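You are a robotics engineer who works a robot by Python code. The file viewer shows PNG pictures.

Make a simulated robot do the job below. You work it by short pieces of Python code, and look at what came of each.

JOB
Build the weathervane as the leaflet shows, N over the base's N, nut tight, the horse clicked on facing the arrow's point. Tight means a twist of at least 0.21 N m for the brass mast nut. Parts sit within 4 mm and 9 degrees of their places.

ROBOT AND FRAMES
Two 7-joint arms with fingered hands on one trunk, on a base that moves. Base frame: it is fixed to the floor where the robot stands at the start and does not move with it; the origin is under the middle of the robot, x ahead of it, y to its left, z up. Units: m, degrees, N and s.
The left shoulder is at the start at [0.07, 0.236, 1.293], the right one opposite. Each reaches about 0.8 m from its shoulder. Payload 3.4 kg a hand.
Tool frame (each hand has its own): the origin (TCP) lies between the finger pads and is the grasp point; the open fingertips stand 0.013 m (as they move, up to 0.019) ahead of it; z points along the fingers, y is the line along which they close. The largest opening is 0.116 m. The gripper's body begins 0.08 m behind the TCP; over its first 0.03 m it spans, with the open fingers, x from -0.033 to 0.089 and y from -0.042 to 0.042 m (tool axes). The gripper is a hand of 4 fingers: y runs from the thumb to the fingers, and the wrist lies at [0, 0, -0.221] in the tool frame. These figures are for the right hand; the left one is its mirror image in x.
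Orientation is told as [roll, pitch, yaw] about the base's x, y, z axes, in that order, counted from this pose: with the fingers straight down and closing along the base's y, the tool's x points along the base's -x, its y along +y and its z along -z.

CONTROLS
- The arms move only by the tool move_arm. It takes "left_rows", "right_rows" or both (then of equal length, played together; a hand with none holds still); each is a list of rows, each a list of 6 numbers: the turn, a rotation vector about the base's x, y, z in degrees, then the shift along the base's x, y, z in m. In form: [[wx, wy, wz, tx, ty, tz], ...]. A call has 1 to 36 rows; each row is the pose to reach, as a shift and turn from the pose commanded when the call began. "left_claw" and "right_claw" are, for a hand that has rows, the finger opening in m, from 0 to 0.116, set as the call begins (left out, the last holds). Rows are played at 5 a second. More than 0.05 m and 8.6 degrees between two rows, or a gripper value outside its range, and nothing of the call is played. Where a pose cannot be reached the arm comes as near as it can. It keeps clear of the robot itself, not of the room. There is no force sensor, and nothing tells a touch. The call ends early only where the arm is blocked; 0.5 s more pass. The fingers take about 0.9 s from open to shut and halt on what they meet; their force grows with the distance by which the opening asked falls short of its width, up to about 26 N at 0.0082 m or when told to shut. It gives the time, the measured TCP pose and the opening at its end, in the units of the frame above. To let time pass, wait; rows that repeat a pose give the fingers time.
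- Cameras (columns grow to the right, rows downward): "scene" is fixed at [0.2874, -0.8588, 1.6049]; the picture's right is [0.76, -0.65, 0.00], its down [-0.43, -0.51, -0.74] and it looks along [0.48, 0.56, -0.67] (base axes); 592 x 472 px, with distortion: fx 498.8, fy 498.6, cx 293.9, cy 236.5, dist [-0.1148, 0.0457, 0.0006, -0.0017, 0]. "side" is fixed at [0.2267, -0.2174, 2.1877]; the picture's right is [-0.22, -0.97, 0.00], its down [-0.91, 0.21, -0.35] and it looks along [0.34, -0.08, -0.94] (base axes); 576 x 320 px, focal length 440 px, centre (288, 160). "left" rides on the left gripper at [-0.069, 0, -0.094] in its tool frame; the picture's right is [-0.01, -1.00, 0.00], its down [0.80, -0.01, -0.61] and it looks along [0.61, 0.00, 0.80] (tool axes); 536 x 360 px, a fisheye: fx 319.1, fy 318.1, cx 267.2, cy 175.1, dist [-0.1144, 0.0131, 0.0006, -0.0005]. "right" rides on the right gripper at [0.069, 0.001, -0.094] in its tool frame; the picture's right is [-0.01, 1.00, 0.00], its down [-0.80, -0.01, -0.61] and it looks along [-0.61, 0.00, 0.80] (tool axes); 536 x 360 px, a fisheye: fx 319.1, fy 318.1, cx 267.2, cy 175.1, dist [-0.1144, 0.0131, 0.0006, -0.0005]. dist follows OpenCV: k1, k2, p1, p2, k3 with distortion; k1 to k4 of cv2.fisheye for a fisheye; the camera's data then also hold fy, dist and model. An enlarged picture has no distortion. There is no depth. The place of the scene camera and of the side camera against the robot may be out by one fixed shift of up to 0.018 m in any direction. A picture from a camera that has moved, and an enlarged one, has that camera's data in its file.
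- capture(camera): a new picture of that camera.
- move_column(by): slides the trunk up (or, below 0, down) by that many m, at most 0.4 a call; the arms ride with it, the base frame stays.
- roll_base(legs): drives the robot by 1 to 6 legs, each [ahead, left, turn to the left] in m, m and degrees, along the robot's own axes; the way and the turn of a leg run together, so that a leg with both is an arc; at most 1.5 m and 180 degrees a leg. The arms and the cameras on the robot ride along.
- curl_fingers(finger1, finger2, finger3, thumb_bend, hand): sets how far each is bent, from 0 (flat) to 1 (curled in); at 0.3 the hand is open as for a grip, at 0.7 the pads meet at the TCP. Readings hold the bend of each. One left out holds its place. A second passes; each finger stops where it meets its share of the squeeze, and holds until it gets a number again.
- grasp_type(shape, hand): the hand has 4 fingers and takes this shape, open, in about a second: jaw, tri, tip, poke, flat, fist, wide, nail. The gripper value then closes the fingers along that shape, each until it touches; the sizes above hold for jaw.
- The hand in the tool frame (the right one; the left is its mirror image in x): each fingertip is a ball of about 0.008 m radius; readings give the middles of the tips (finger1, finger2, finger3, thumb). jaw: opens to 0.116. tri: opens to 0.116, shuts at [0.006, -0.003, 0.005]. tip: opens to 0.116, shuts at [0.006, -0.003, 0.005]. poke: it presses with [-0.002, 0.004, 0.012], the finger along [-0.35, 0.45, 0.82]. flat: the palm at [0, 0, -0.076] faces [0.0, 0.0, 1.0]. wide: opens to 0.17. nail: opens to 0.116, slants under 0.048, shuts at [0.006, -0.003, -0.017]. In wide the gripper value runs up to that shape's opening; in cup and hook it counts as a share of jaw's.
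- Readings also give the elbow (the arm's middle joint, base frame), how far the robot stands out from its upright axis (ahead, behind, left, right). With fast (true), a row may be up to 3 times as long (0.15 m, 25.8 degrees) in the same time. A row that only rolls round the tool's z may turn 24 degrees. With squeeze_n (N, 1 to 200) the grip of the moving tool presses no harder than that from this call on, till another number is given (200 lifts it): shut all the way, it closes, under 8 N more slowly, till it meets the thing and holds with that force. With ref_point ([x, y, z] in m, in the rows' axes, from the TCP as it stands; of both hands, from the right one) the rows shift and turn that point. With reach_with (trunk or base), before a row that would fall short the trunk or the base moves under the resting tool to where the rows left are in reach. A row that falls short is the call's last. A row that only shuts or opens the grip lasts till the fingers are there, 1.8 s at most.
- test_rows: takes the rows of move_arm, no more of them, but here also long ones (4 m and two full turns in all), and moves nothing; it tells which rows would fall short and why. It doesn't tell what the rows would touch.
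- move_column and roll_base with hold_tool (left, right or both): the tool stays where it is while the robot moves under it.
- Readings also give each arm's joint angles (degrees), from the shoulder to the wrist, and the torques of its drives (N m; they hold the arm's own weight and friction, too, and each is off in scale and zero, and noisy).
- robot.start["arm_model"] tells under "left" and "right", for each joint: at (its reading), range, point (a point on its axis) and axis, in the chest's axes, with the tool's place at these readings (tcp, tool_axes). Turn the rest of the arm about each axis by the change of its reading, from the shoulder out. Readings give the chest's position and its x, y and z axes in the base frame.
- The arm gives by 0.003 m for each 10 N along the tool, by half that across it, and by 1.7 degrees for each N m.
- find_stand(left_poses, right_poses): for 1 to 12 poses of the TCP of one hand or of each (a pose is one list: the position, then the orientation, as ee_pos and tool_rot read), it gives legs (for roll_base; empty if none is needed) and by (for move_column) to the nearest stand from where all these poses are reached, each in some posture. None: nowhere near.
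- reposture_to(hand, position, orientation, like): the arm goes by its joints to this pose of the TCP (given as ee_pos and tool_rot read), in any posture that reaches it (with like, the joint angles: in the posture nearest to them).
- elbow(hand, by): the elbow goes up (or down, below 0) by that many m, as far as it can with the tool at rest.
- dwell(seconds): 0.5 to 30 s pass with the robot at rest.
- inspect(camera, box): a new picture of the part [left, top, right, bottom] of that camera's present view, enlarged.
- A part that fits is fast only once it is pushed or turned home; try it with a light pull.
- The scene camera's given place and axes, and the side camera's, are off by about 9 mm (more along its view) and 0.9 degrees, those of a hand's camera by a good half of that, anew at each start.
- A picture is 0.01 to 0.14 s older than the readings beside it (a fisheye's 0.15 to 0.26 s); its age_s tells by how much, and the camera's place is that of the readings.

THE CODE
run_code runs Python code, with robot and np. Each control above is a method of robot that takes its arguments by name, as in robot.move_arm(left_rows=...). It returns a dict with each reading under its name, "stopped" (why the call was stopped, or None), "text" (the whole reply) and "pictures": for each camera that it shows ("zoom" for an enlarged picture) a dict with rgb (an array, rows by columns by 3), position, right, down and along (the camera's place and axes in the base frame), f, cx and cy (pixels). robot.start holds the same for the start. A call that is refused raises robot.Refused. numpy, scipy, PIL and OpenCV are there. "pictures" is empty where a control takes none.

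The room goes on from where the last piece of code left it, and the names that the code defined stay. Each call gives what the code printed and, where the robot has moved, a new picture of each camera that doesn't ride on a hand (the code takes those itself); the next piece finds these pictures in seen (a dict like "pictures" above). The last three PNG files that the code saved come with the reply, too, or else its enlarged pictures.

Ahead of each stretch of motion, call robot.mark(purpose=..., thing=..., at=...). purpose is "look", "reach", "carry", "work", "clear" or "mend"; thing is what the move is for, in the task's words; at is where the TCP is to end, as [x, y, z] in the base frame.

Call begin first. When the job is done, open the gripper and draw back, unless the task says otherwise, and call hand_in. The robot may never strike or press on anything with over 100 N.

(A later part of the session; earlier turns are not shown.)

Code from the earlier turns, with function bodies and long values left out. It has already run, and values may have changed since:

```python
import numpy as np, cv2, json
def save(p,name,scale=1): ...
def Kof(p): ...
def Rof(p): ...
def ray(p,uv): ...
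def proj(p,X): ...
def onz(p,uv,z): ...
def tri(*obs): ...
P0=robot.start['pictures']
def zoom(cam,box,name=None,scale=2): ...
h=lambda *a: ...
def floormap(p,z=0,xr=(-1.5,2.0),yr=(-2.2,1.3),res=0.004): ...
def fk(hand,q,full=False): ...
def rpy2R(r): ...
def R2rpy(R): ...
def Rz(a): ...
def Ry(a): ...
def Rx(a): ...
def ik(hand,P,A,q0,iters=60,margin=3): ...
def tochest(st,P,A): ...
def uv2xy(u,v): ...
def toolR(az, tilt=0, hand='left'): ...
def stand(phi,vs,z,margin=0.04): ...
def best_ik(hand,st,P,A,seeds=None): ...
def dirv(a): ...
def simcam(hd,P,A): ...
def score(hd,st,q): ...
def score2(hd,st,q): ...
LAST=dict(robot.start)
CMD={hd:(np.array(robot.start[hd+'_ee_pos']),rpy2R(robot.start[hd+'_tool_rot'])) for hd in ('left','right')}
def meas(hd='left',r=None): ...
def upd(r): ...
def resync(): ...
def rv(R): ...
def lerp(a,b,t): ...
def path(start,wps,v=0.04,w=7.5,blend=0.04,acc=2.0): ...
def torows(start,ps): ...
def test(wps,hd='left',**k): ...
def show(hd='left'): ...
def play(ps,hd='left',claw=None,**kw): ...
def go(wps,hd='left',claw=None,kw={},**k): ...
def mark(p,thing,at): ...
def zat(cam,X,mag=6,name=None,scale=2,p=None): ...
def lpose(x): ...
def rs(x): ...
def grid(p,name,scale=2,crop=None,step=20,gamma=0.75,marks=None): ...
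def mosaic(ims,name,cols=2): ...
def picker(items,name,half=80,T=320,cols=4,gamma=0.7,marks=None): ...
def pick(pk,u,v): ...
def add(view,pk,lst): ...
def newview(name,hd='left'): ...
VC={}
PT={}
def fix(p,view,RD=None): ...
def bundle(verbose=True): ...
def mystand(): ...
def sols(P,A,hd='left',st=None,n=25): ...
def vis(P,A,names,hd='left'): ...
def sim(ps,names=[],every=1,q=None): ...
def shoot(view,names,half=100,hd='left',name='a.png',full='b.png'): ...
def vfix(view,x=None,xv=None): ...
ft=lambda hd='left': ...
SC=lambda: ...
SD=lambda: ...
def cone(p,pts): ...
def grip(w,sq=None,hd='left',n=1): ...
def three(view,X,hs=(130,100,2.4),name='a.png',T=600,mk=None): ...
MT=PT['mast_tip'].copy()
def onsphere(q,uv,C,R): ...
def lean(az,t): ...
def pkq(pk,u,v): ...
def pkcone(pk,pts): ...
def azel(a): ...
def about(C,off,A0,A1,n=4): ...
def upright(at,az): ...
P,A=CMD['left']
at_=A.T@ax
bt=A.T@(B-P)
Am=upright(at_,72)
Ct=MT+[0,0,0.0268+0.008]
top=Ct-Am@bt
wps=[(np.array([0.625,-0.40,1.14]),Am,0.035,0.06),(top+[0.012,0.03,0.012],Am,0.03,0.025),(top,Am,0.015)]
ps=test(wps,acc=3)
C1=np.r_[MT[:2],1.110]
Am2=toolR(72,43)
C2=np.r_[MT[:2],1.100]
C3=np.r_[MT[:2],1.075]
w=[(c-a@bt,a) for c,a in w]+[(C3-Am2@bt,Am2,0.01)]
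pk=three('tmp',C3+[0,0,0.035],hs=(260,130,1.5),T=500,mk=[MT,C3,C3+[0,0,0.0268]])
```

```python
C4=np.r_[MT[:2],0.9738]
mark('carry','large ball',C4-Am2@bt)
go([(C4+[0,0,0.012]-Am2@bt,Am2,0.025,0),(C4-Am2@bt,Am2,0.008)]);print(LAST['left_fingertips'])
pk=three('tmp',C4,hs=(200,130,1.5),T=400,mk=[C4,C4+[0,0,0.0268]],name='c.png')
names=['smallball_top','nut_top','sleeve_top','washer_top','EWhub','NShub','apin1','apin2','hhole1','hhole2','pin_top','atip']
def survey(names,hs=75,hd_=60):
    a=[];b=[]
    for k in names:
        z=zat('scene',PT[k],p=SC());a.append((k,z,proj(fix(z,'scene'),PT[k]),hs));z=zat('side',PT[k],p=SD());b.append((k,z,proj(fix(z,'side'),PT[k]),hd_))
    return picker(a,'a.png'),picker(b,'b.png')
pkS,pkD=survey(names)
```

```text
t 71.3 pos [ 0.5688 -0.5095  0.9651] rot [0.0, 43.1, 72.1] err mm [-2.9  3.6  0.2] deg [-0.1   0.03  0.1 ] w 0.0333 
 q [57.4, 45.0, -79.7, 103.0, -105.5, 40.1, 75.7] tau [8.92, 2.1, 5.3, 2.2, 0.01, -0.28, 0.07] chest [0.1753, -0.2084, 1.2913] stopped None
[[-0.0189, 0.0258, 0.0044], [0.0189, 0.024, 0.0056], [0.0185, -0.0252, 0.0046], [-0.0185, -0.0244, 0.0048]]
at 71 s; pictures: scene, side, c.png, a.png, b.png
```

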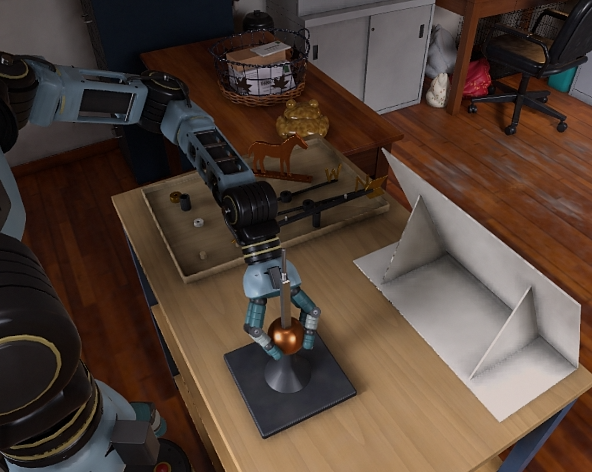

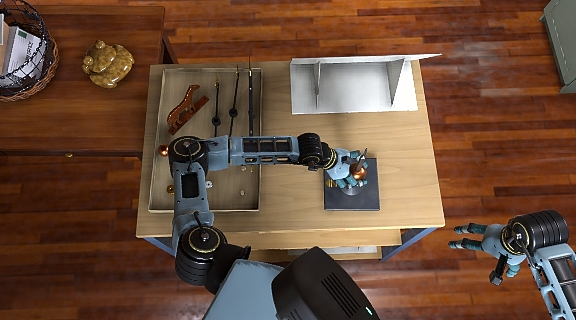

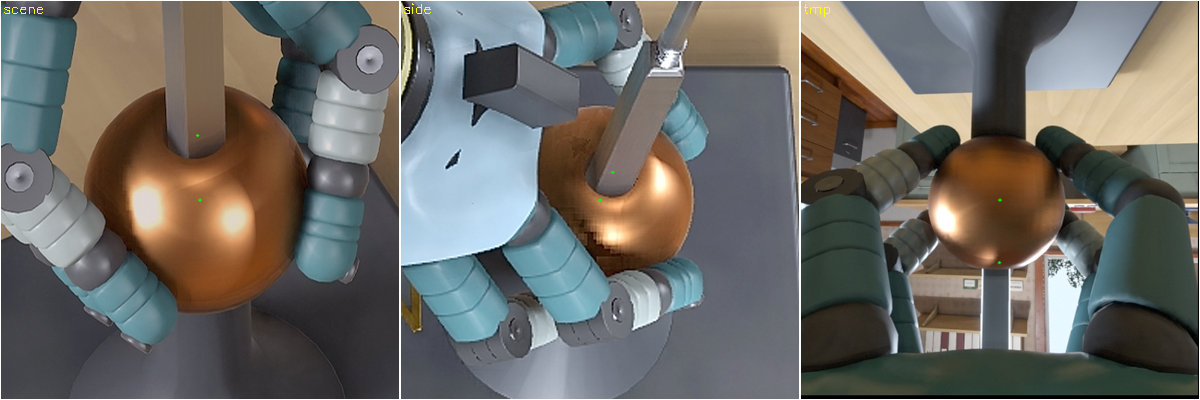

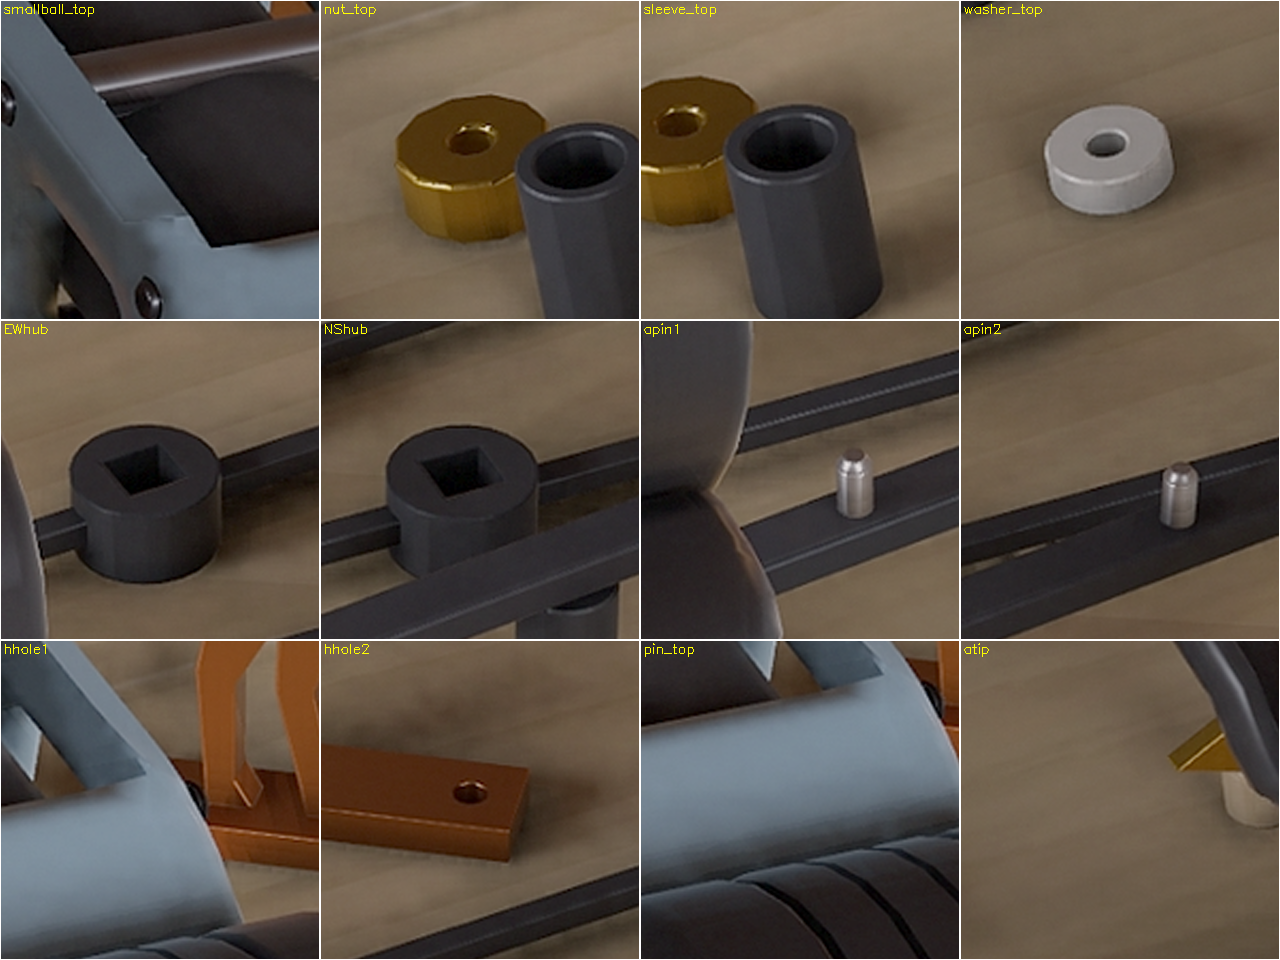

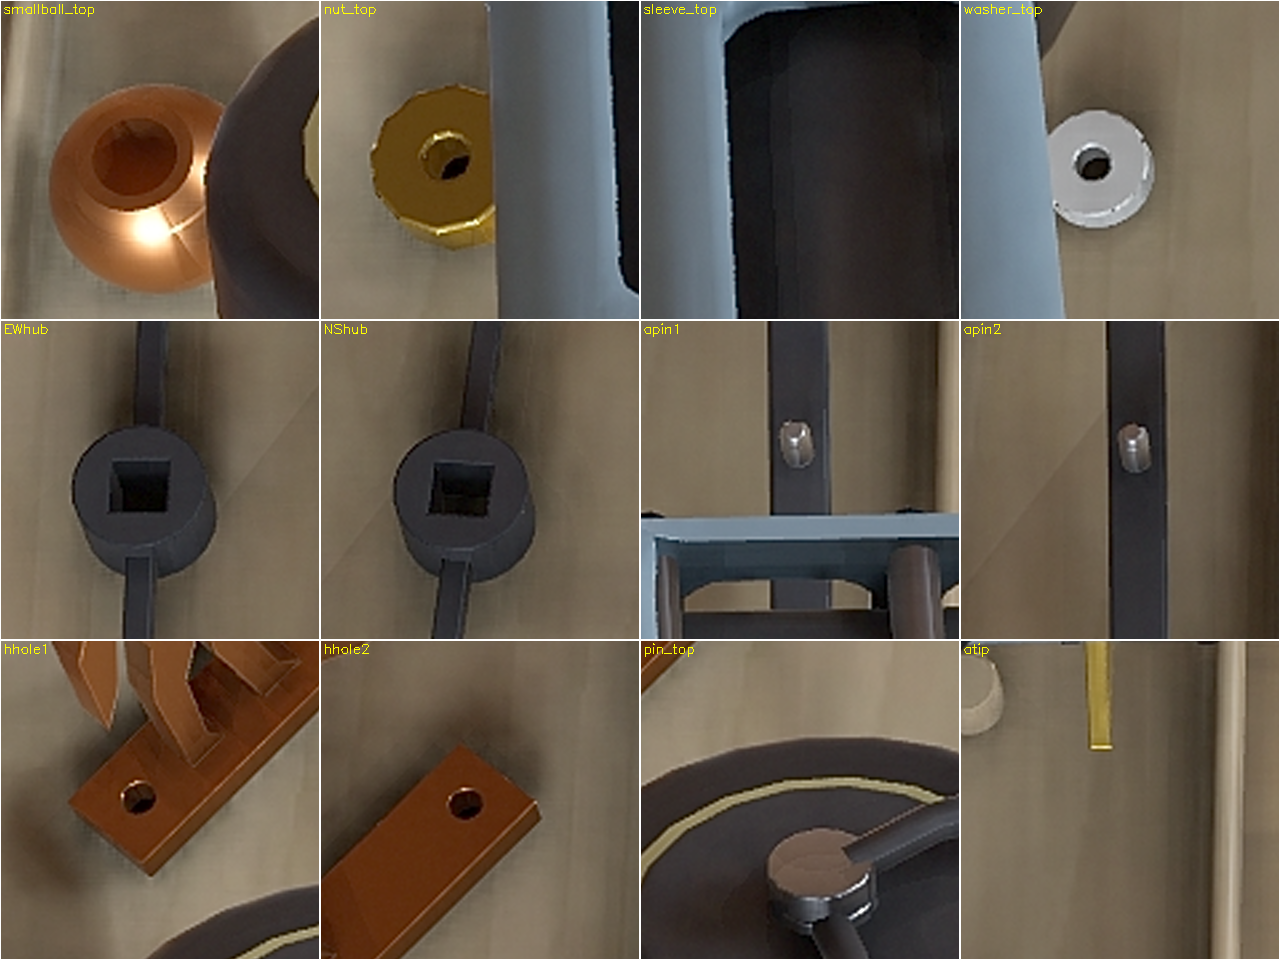

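```python
N1={}
def both(k,a=None,b=None):
    o=[]
    if a: l,p,uv=pick(pkS,*a);o.append((fix(p,'scene'),uv))
    if b: l,p,uv=pick(pkD,*b);o.append((fix(p,'side'),uv))
    if len(o)==2: X,e=tri(*o)
    else: X=onz(*o[0],PT[k][2]);e=None
    N1[k]=X;print(k,X,np.round((X-PT[k])*1000,1),e)
both('smallball_top',None,(134,156));both('nut_top',(472,141),(445,156));both('sleeve_top',(790,144));both('washer_top',(1106,144),(1092,161))
both('EWhub',(145,471),(139,486));both('NShub',(462,471),(461,488));both('apin1',(854,454),(795,428));both('apin2',(1179,469),(1133,431));both('hhole1',None,(139,797));both('hhole2',(470,792),(464,803));both('atip',(1175,764),(1100,747))
S=N1['sleeve_top'];As=toolR(72,0);P,A=CMD['left']
mark('clear','large ball',P-0.07*A[:,2])
grip(0.066,200)
hov=S+[0,0,0.065]
wps=[(P-0.075*A[:,2],A,0.03,0.035),(np.array([0.66,-0.24,1.04]),toolR(72,20),0.045,0.08),(hov,As,0.045)]
ps=test(wps);sim(ps,every=4)
mark('reach','sleeve',hov)
play(ps)
r=upd(robot.grasp_type(shape='tri',hand='left'));print(r['left_fingertips'],r['left_bend'],r['left_grip_width'])
PT['sleeve2']=S;PT['nut2']=N1['nut_top'];PT['washer2']=N1['washer_top']
pk=shoot('L6',[('sleeve2',S,220),('nut2',N1['nut_top'],220),('washer2',N1['washer_top'],160),'Ntri_far'])
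```

```text
smallball_top [0.8115 0.0456 0.8979] [ 2.  5. -0.] None
nut_top [0.6798 0.044  0.8765] [ 2.2  6.7 -0.4] [0.00017498987445526047, 0.00017498987445525174]
sleeve_top [ 0.6802 -0.0016  0.8977] [1.1 5.3 0. ] None
washer_top [ 0.6719 -0.07    0.8706] [ 0.8  5.6 -0.1] [0.0002570630606643947, 0.0002570630606643942]
EWhub [ 0.879  -0.1308  0.8785] [ 0.1  4.6 -0.7] [0.00010674893460692984, 0.00010674893460686116]
NShub [ 0.897  -0.1912  0.8791] [-0.8  4.2 -0.2] [0.00010493197166897807, 0.00010493197166873523]
apin1 [ 0.796  -0.2344  0.9222] [10.7 -1.1  0.4] [0.00012039358734357297, 0.00012039358734378903]
apin2 [ 0.9453 -0.2625  0.9219] [10.1 -4.6  0.1] [0.00022965860688054518, 0.000229658606880846]
hhole1 [0.8782 0.0144 0.871 ] [1.6 4.2 0. ] None
hhole2 [ 0.9704 -0.1066  0.8708] [ 0.3  3.5 -0.2] [0.0001376551682056576, 0.00013765516820565105]
atip [ 0.6694 -0.2104  0.9065] [11.7  1.7 -0.6] [4.962719032191595e-05, 4.9627190321825876e-05]
t 72.2 pos [ 0.5691 -0.5093  0.9648] rot [0.1, 43.1, 72.1] err mm [-2.6  3.8 -0.1] deg [-0.07  0.1   0.03] w 0.0651 
 q [57.3, 45.0, -79.7, 102.9, -105.5, 40.1, 75.7] tau [9.99, 2.23, 5.97, 2.56, 0.01, -0.46, 0.1] chest [0.1755, -0.2083, 1.2913] stopped None
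[[-0.0193, 0.0408, 0.005], [0.0188, 0.0414, 0.0049], [0.0196, -0.0396, 0.005], [-0.0192, -0.0405, 0.0049]] [0.48, 0.48, 0.48, 0.48]
16 rows: every row is in reach
left fingertips at the last pose, as now bent (base frame): [[0.644, 0.032, 0.958], [0.632, -0.004, 0.958], [0.709, -0.029, 0.958], [0.722, 0.007, 0.958]]
0 [ 0.5732 -0.5085  0.97  ] [  58.   44.  -79.  101. -103.   41.   73.] 0.0 
4 [ 0.6069 -0.4045  1.0251] [ 61.  65. -74. 117. -93.  51.  69.] 0.0 
8 [ 0.6548 -0.2431  1.0325] [ 60.  90. -70. 125. -84.  64.  55.] 0.0 
12 [ 0.6734 -0.0815  0.9886] [ 50. 111. -75. 126. -87.  60.  38.] 0.0 
15 [ 0.6802 -0.0016  0.9627] [ 43. 117. -79. 123. -90.  53.  31.] 0.0 
t 76.8 pos [0.6775 0.0008 0.9627] rot [-0.2, 0.2, 72.1] err mm [-2.7  2.4  0. ] deg [-0.25 -0.13  0.1 ] w 0.0655 
 q [55.9, 118.4, -88.6, 124.5, -93.5, 57.0, 30.7] tau [0.42, 7.42, 4.82, 0.26, -0.04, 0.14, 0.12] chest [0.1759, -0.2068, 1.2908] stopped None
[[-0.0191, 0.0646, 0.005], [0.0195, 0.0651, 0.0051], [0.019, -0.065, 0.0058], [-0.0178, -0.0661, 0.0047]] [0.3, 0.3, 0.3, 0.3] 0.1159
at 78 s; pictures: scene, side, b.png, a.png
```

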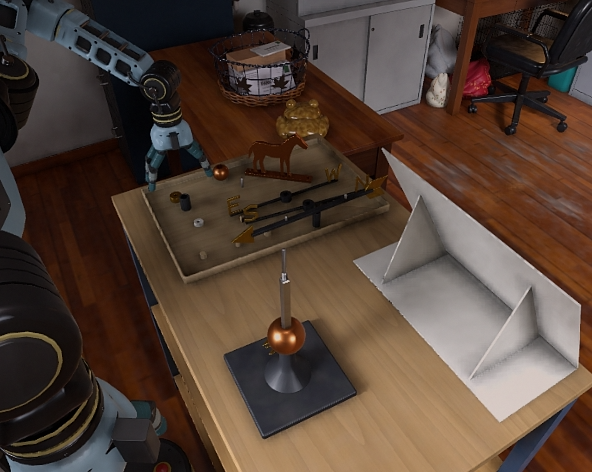

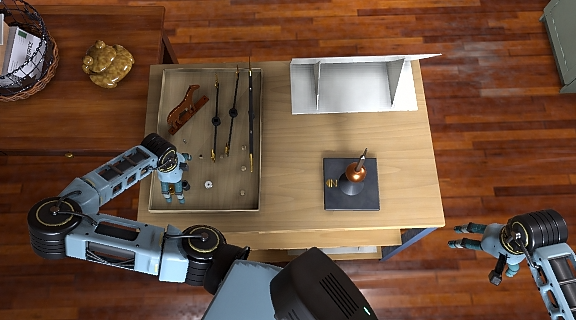

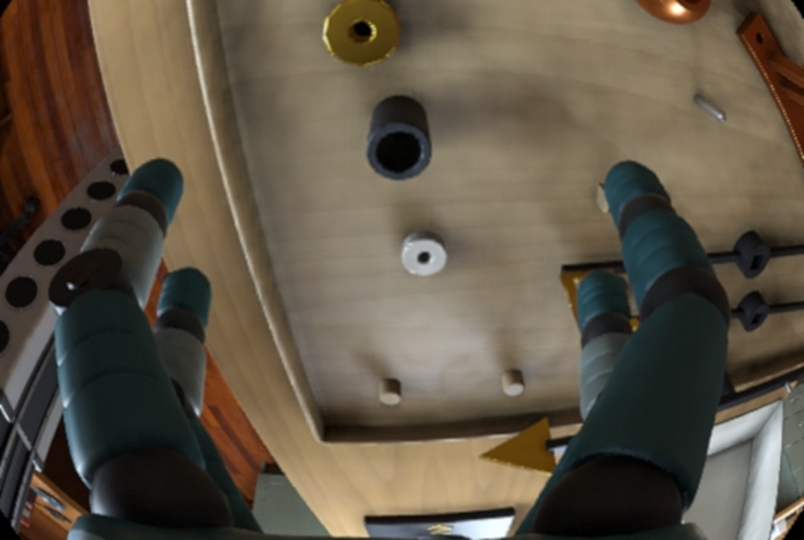

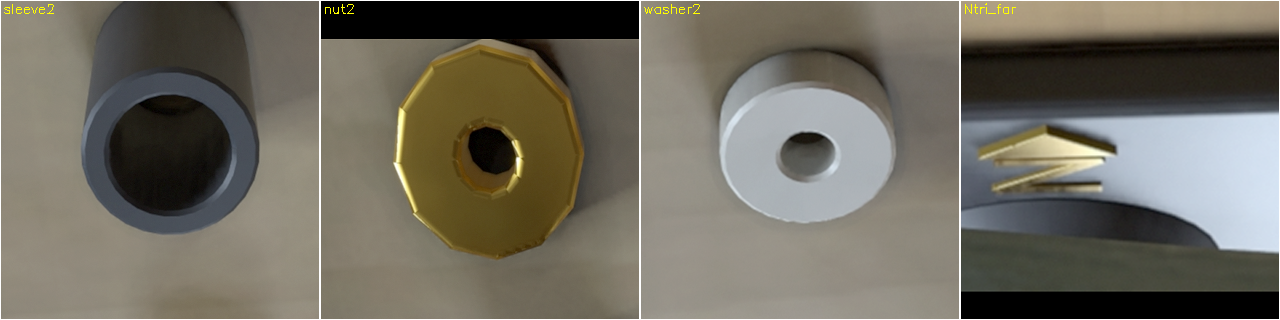

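```python
add('L6',pk,[(170,154),(488,157),(808,156),(1116,152)])
add('scene',pkS,[('nut2',472,141),('sleeve2',790,144),('washer2',1106,144)]);add('side',pkD,[('nut2',445,156),('washer2',1092,161)])
bundle(False);print(VC['L6'],PT['sleeve2'],PT['nut2'],PT['washer2'],PT['mast_tip'])
S=PT['sleeve2'].copy()
mark('reach','sleeve',S+[0,0,0.0])
go([(S+[0,0,0.026]-As@[-0.005,-0.002,0],As)],claw=0.040,v=0.02);print(LAST['left_fingertips'],LAST['left_bend'])
p=newview('tmp');save(p,'b.png',1.5)
z=zat('scene',S+[0,0,0.03],mag=4,p=SC());grid(z,'a.png',1.3)
```

```text
cost 43.4 n 74 worst [('tray_in', 'L3', np.float64(0.33)), ('tray_in', 'scene', np.float64(0.33)), ('sq_top_c', 'scene', np.float64(0.3)), ('apin1', 'L2', np.float64(0.3))]
scene [ 9.3  8.9 -0.5] [ 0.12 -0.44  0.55]
side [4.5 3.3 6. ] [-0.1   0.06  0.19]
left [ 1.4 -1.3 -0.3] [ 0.29 -0.17 -0.02]
right [-4.1 -0.9  5. ] [-0.35 -0.28 -0.03]
[-0.0006  0.0002  0.0003 -0.0012  0.0009  0.0023] [ 0.6808 -0.0014  0.8974] [0.6802 0.0439 0.8764] [ 0.6723 -0.0701  0.8706] [ 0.5752 -0.5047  1.1588]
t 79.2 pos [ 0.6744 -0.0028  0.9237] rot [-0.2, 0.2, 72.1] err mm [-3.   2.7  0.3] deg [-0.25 -0.13  0.1 ] w 0.0412 
 q [53.1, 113.0, -92.7, 121.6, -98.2, 51.1, 34.5] tau [1.07, 6.99, 4.54, 0.16, -0.13, 0.11, 0.14] chest [0.1758, -0.2068, 1.2908] stopped None
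[[-0.0191, 0.0287, 0.0054], [0.0186, 0.0287, 0.0046], [0.0188, -0.03, 0.0045], [-0.0193, -0.0279, 0.0044]] [0.55, 0.55, 0.55, 0.56]
at 79 s; pictures: scene, side, b.png, a.png
```

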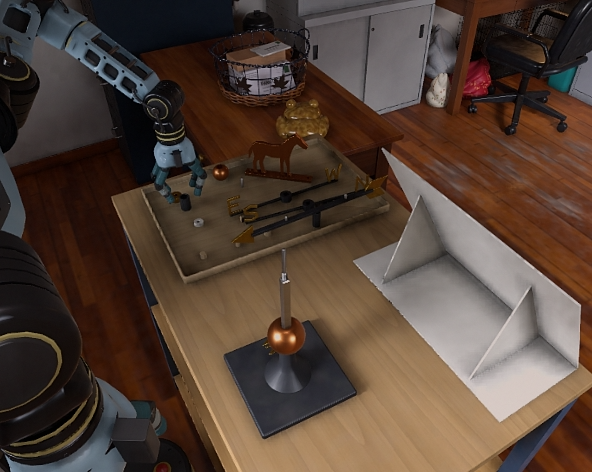

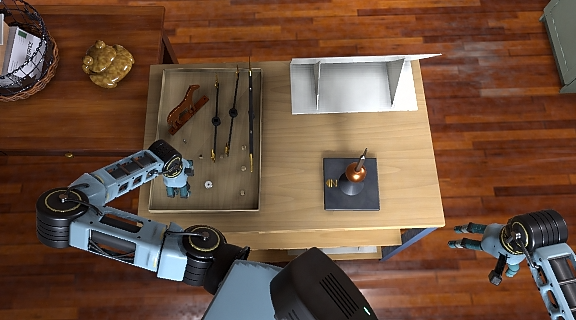

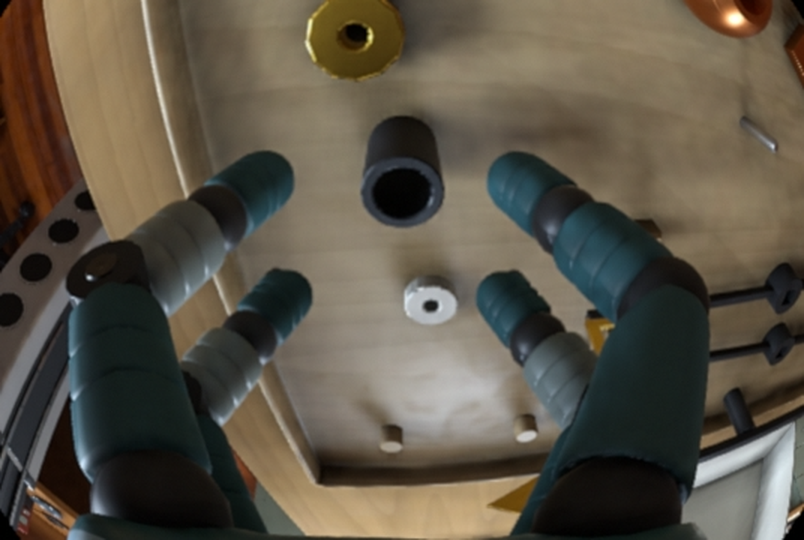

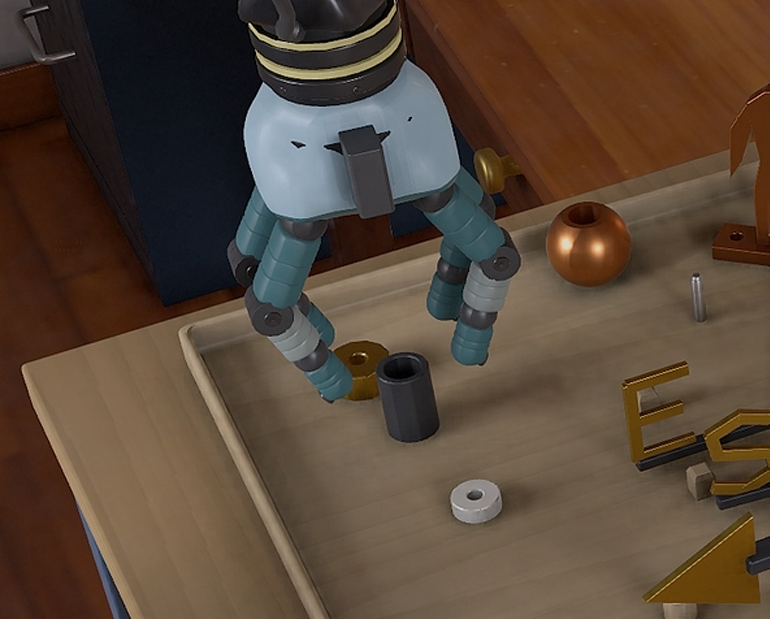

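```python
PIN=np.array([0.019,0,0.005])
As=toolR(10,25);G=S-[0,0,0.0065]
wps=[(G+[0,0,0.03]-As@PIN,As,0.02,0.008),(G-As@PIN,As,0.01)]
ps=test(wps);sim(ps,every=5)
print('tips',np.array([[sx*0.019,sy*0.026,0.005] for sx in(-1,1) for sy in(-1,1)])@As.T+wps[-1][0])
mark('reach','sleeve',wps[-1][0])
play(ps,claw=0.036)
pk=three('L7',G,hs=(130,100,2.6),T=600,mk=[S,G])
```

```text
14 rows: every row is in reach
left fingertips at the last pose, as now bent (base frame): [[0.706, 0.036, 0.875], [0.672, 0.03, 0.891], [0.683, -0.028, 0.891], [0.716, -0.02, 0.875]]
0 [ 0.678  -0.0053  0.9232] [ 51. 111. -90. 120. -96.  52.  32.] 0.0 
5 [ 0.6895 -0.0015  0.9201] [ 44. 105. -83. 104. -73.  58. -19.] 0.0 
10 [0.6999 0.002  0.9064] [ 39.  93. -76.  86. -67.  73. -55.] 0.0 
13 [0.6999 0.002  0.8874] [ 35.  91. -74.  84. -67.  71. -56.] 0.0 
tips [[ 0.7193 -0.021   0.8748]
 [ 0.7102  0.0302  0.8748]
 [ 0.6853 -0.027   0.8909]
 [ 0.6763  0.0242  0.8909]]
t 82.4 pos [0.6956 0.0049 0.8876] rot [-0.2, 25.0, 10.0] err mm [-4.3  2.9  0.2] deg [-0.18 -0.03  0.08] w 0.0366 
 q [52.9, 92.6, -92.7, 85.7, -66.7, 70.4, -56.7] tau [3.16, 8.26, 4.17, -0.22, 0.04, 0.28, 0.13] chest [0.1752, -0.2073, 1.2893] stopped None
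at 82 s; pictures: scene, side, a.png
```

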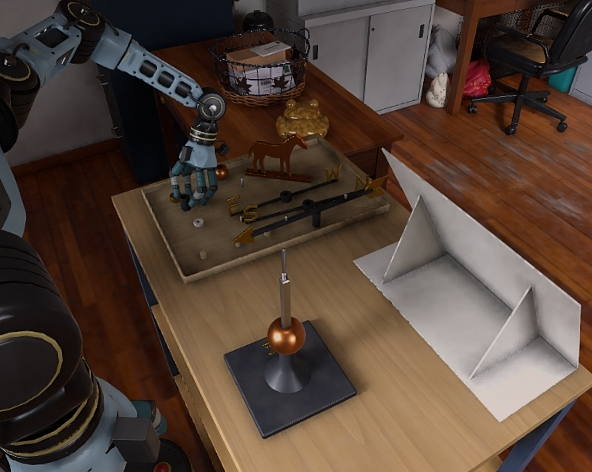

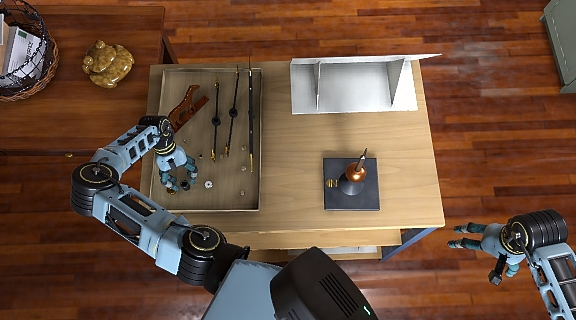

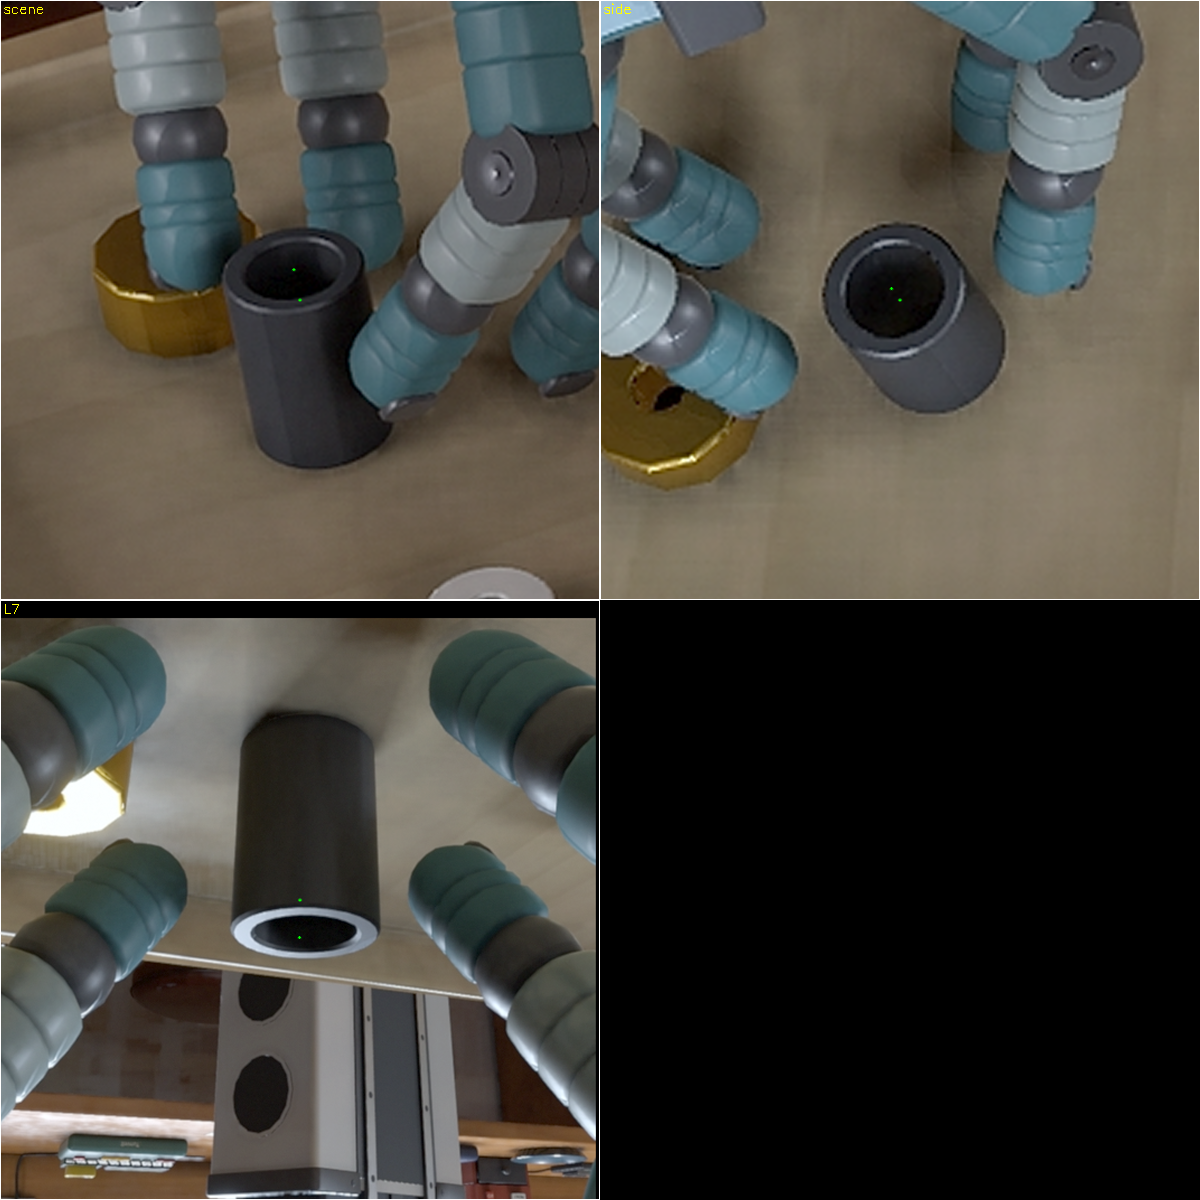

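```python
add('L7',pk,[('sleeve2',305,932)])
P,A=CMD['left'];P=P-0.0011*A[:,1]
play([(P,A)]*2,claw=0.016,squeeze_n=6);print(LAST['left_fingertips'])
mark('carry','sleeve',P+[0,0,0.008])
go([(P+[0,0,0.008],A)],v=0.005);print(LAST['left_fingertips'])
pk=three('tmp',G+[0,0,0.008],hs=(130,100,2.6),T=500,mk=[S+[0,0,0.008]])
```

```text
t 83.5 pos [0.6963 0.0042 0.8874] rot [-0.3, 25.0, 10.0] err mm [-3.8  3.3  0. ] deg [-0.27 -0.05  0.13] w 0.0188 
 q [53.0, 92.5, -92.6, 85.7, -66.8, 70.4, -56.5] tau [3.5, 8.33, 4.2, -0.32, 0.12, 0.3, 0.11] chest [0.1751, -0.2073, 1.2893] stopped None
[[-0.0193, 0.014, 0.0029], [0.0184, 0.0179, 0.0043], [0.0188, -0.0169, 0.0034], [-0.0194, -0.0139, 0.0041]]
t 85.0 pos [0.6979 0.0047 0.8951] rot [-0.3, 25.0, 10.0] err mm [-2.2  3.8 -0.3] deg [-0.27 -0.05  0.13] w 0.0166 
 q [53.3, 93.5, -92.0, 86.7, -67.1, 71.3, -56.1] tau [3.77, 7.95, 4.4, -0.48, 0.19, 0.39, 0.11] chest [0.1752, -0.2073, 1.2893] stopped None
[[-0.019, 0.0157, 0.0035], [0.0194, 0.0171, 0.0047], [0.0195, -0.017, 0.0045], [-0.0186, -0.0159, 0.0049]]
at 85 s; pictures: scene, side, a.png
```

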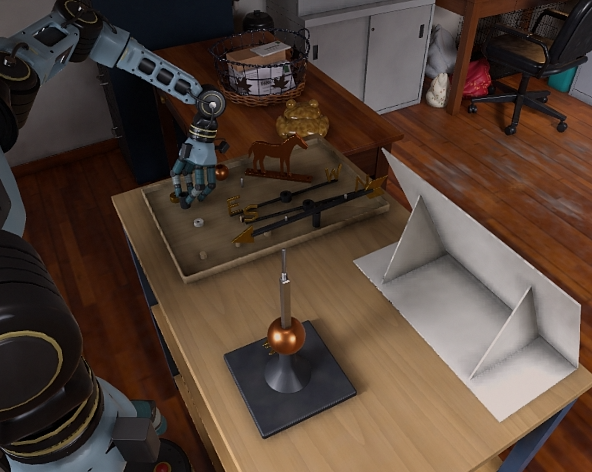

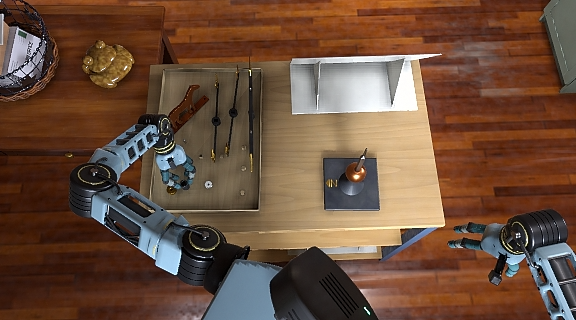

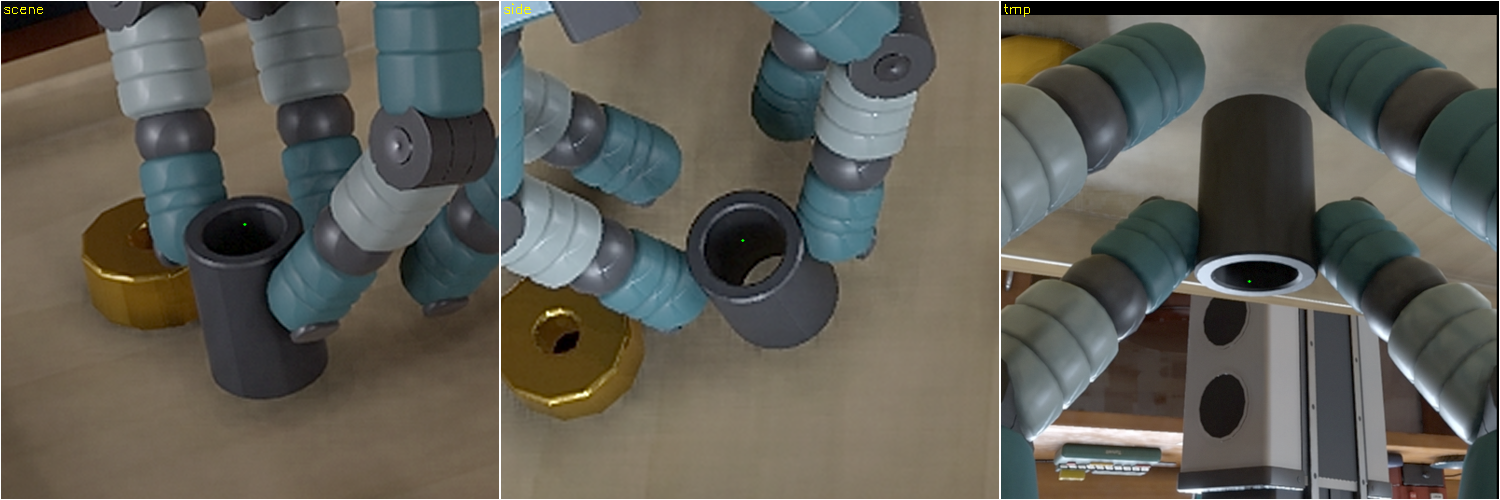

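```python
St,e=tri(pkq(pk,244,231),pkq(pk,745,246),pkq(pk,1256,272));P,A=CMD['left'];st_=A.T@(St-P);print(St,e,st_)
Am=toolR(65,25);Tt=MT+[0,0,0.035+0.008];top=Tt-Am@st_
wps=[(P+[0,0,0.05],A,0.025,0.03),(np.array([0.64,-0.30,1.14]),toolR(50,25),0.042,0.12),(top+[0.01,0.04,0.012],Am,0.04,0.03),(top,Am,0.02)]
ps=test(wps,acc=3);sim(ps,every=5)
mark('carry','sleeve',top)
play(ps);print(LAST['left_fingertips'])
pk=three('L8',MT+[0,0,0.02],hs=(170,110,2.3),mk=[MT,Tt,Tt-[0,0,0.035]])
```

```text
[ 0.6804 -0.0018  0.9036] [0.0004427157588421894, 0.0005902372172778903, 0.0009522464372005923] [0.0215 0.0008 0.0009]
20 rows: every row is in reach
left fingertips at the last pose, as now bent (base frame): [[0.573, -0.464, 1.182], [0.558, -0.495, 1.197], [0.589, -0.51, 1.197], [0.602, -0.477, 1.181]]
0 [0.7001 0.0009 0.8995] [ 52.  92. -89.  85. -68.  73. -55.] 0.0 
5 [ 0.6819 -0.0901  1.0042] [ 51.  98. -70. 104. -66.  81. -26.] 0.0 
10 [ 0.6471 -0.2606  1.1131] [ 61.  81. -55. 115. -69.  86.  29.] 0.0 
15 [ 0.5992 -0.432   1.1979] [ 88.  48. -68. 105. -78.  86.  73.] 0.0 
19 [ 0.5844 -0.4873  1.1934] [ 95.  39. -79.  97. -78.  80.  76.] 0.0 
t 90.3 pos [ 0.5806 -0.4842  1.1937] rot [-0.1, 25.1, 64.9] err mm [-3.8  3.1  0.3] deg [-0.13 -0.04 -0.06] w 0.0166 
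 q [90.7, 39.8, -72.5, 100.8, -81.0, 83.0, 78.1] tau [11.19, 1.38, 6.39, -0.04, 0.03, -0.27, 0.06] chest [0.1762, -0.209, 1.2906] stopped None
[[-0.019, 0.0157, 0.0035], [0.0194, 0.0171, 0.0047], [0.019, -0.0157, 0.0051], [-0.0186, -0.0159, 0.0049]]
at 90 s; pictures: scene, side, a.png
```

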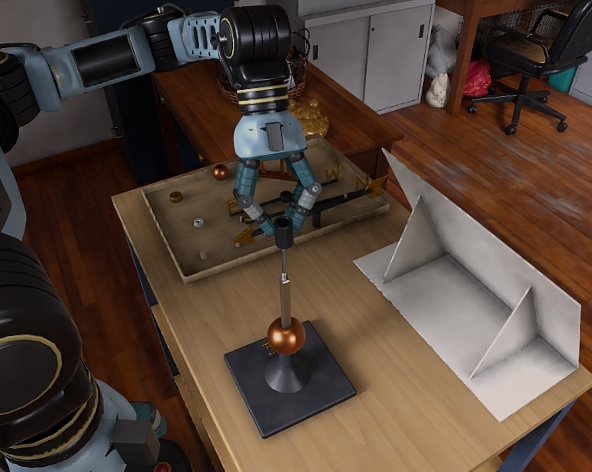

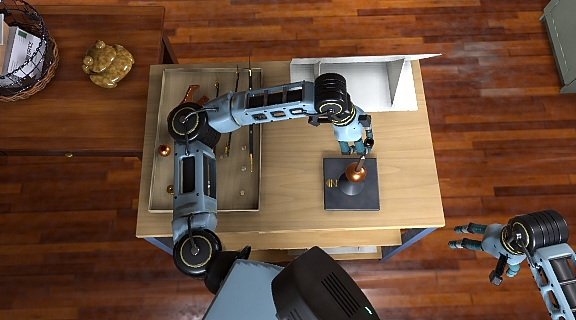

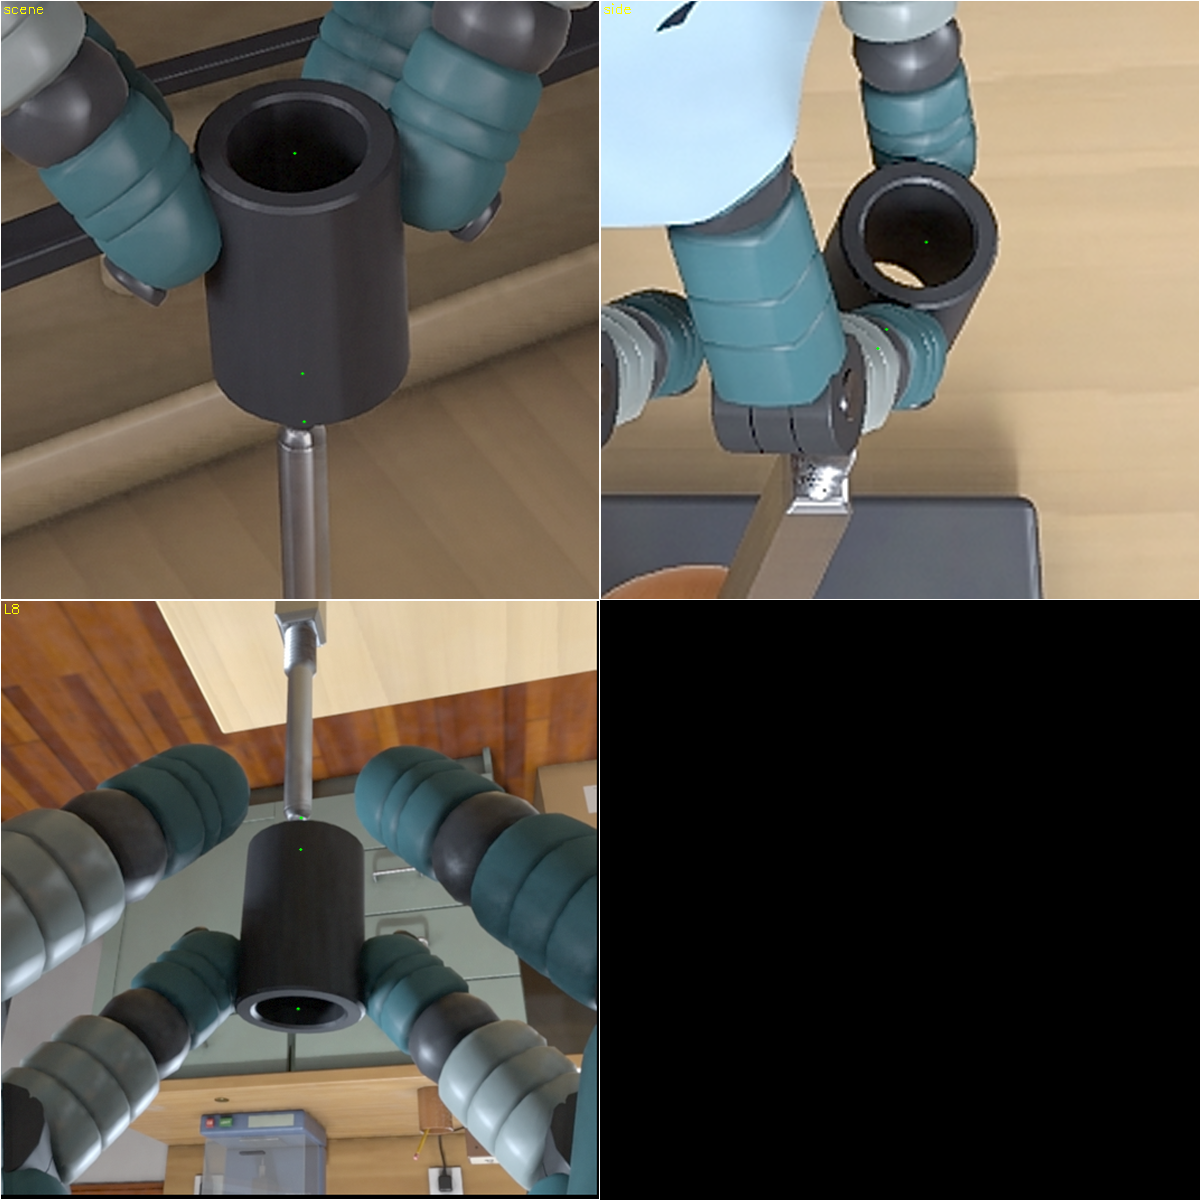

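```python
add('L8',pk,[('mast_tip',298,817)]);bundle(False);MT=PT['mast_tip'].copy();print(MT,VC['L8'])
St,e=tri(pkq(pk,297,143),pkq(pk,920,234),pkq(pk,301,1010));print('top',St-MT,e)
Sb,e=tri(pkq(pk,311,355),pkq(pk,306,843));print('bottom',Sb-MT,e,St-Sb)
```

```text
cost 44.8 n 76 worst [('tray_in', 'L3', np.float64(0.34)), ('tray_in', 'scene', np.float64(0.34)), ('apin1', 'L2', np.float64(0.3)), ('sq_top_c', 'scene', np.float64(0.29))]
scene [ 8.9  8.8 -0.4] [ 0.1  -0.42  0.55]
side [4.2 3.5 6.3] [-0.09  0.08  0.2 ]
left [ 1.4 -1.3 -0.2] [ 0.28 -0.18 -0.01]
right [-4.1 -0.9  5.2] [-0.35 -0.31 -0.03]
[ 0.5751 -0.5048  1.1587] [ 0.0002 -0.0002  0.0001 -0.0001 -0.0001  0.0002]
top [0.0013 0.0005 0.0436] [0.00024663802416998847, 0.00011313022267483874, 0.00022722370855366407]
bottom [0.0027 0.0014 0.0082] [0.00010235336813321398, 0.00010235336813323168] [-0.0014 -0.0009  0.0353]
at 90 s; pictures: none, as the robot has not moved
```

```python
P,A=CMD['left'];sb_=A.T@(Sb-P);ax=A.T@(St-Sb);ax/=np.linalg.norm(ax)
Am=upright(ax,65)
def at(z,off,A): return np.r_[MT[:2],z]-A@off
mark('carry','sleeve',at(1.001,sb_,Am))
go([(at(1.160,sb_,Am),Am,0.008,0.004),(at(1.110,sb_,Am),Am,0.018,0),(at(1.088,sb_,Am),Am,0.006)]);print(LAST['left_fingertips'])
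Tt=np.r_[MT[:2],1.088+0.035]
pk=three('tmp',Tt,hs=(200,110,2.0),T=500,mk=[MT,Tt,Tt-[0,0,0.035]])
```

```text
t 93.0 pos [ 0.5795 -0.485   1.1138] rot [1.3, 27.1, 65.6] err mm [-3.4  3.1  0.1] deg [ 0.08 -0.31  0.34] w 0.0167 
 q [81.3, 43.0, -75.9, 104.2, -86.6, 73.3, 75.9] tau [10.75, 0.95, 6.44, 0.89, -0.02, -0.4, 0.15] chest [0.1762, -0.2091, 1.2906] stopped None
[[-0.019, 0.0157, 0.0035], [0.0187, 0.0164, 0.0056], [0.0195, -0.017, 0.005], [-0.0186, -0.0159, 0.0049]]
at 93 s; pictures: scene, side, a.png
```

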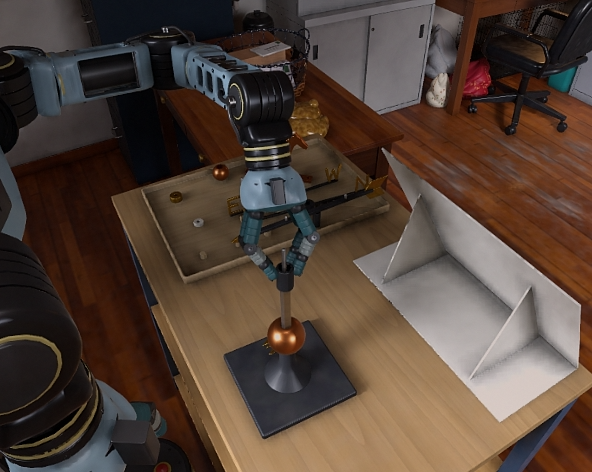

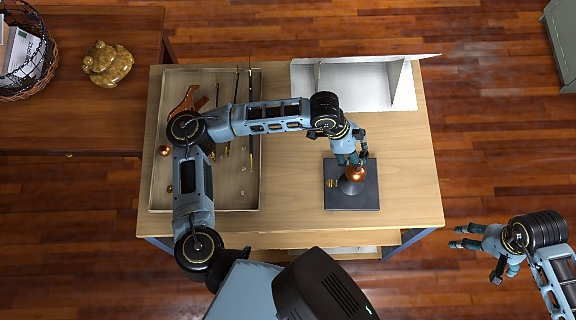

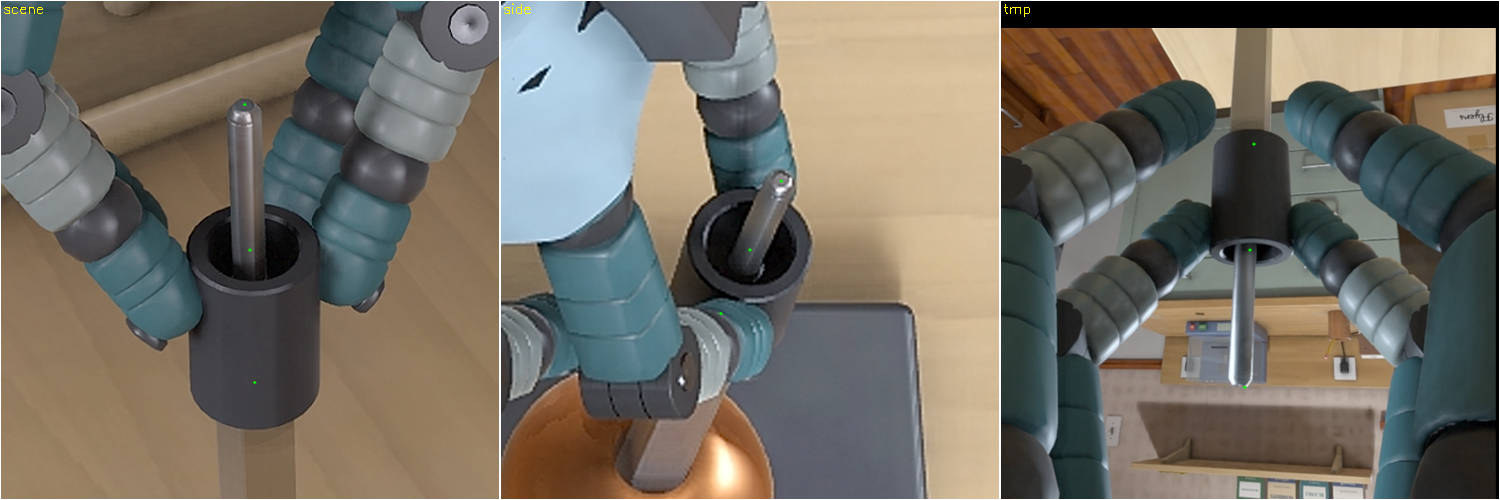

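```python
X,e=tri(pkq(pk,4,104),pkq(pk,682,380));P,A=CMD['left'];print('knuckle disc',A.T@(X-P),e)
sb2=sb_+Am.T@(0.0004*np.array(P0['scene']['right']))
go([(at(1.012,sb2,Am),Am,0.025,0),(at(1.0006,sb2,Am),Am,0.007)]);print(LAST['left_fingertips'])
Tt=np.r_[MT[:2],1.0006+0.035]
pk=three('tmp',Tt-[0,0,0.015],hs=(200,110,2.0),T=400,mk=[Tt,Tt-[0,0,0.035]],name='c.png')
zs=zat('scene',np.array([0.89,-0.19,0.89]),mag=3.2,p=SC());zd=zat('side',np.array([0.89,-0.18,0.89]),mag=2.9,p=SD())
grid(zs,'a.png',2);grid(zd,'b.png',2.5,crop=(130,0,450,320))
```

```text
knuckle disc [ 0.0254  0.0418 -0.035 ] [0.0012816631403184662, 0.0012816631403187772]
t 94.9 pos [ 0.579  -0.4841  1.0264] rot [1.3, 27.2, 65.5] err mm [-3.6  3.7  0.1] deg [-0.01 -0.26  0.24] w 0.0168 
 q [72.6, 43.0, -80.6, 102.9, -94.1, 64.3, 73.1] tau [9.87, 2.42, 5.72, 1.14, -0.06, -0.12, 0.1] chest [0.1758, -0.2089, 1.2907] stopped None
[[-0.019, 0.0157, 0.0035], [0.0184, 0.0163, 0.0047], [0.0188, -0.0163, 0.0051], [-0.0186, -0.0159, 0.0049]]
at 95 s; pictures: scene, side, c.png, a.png, b.png
```

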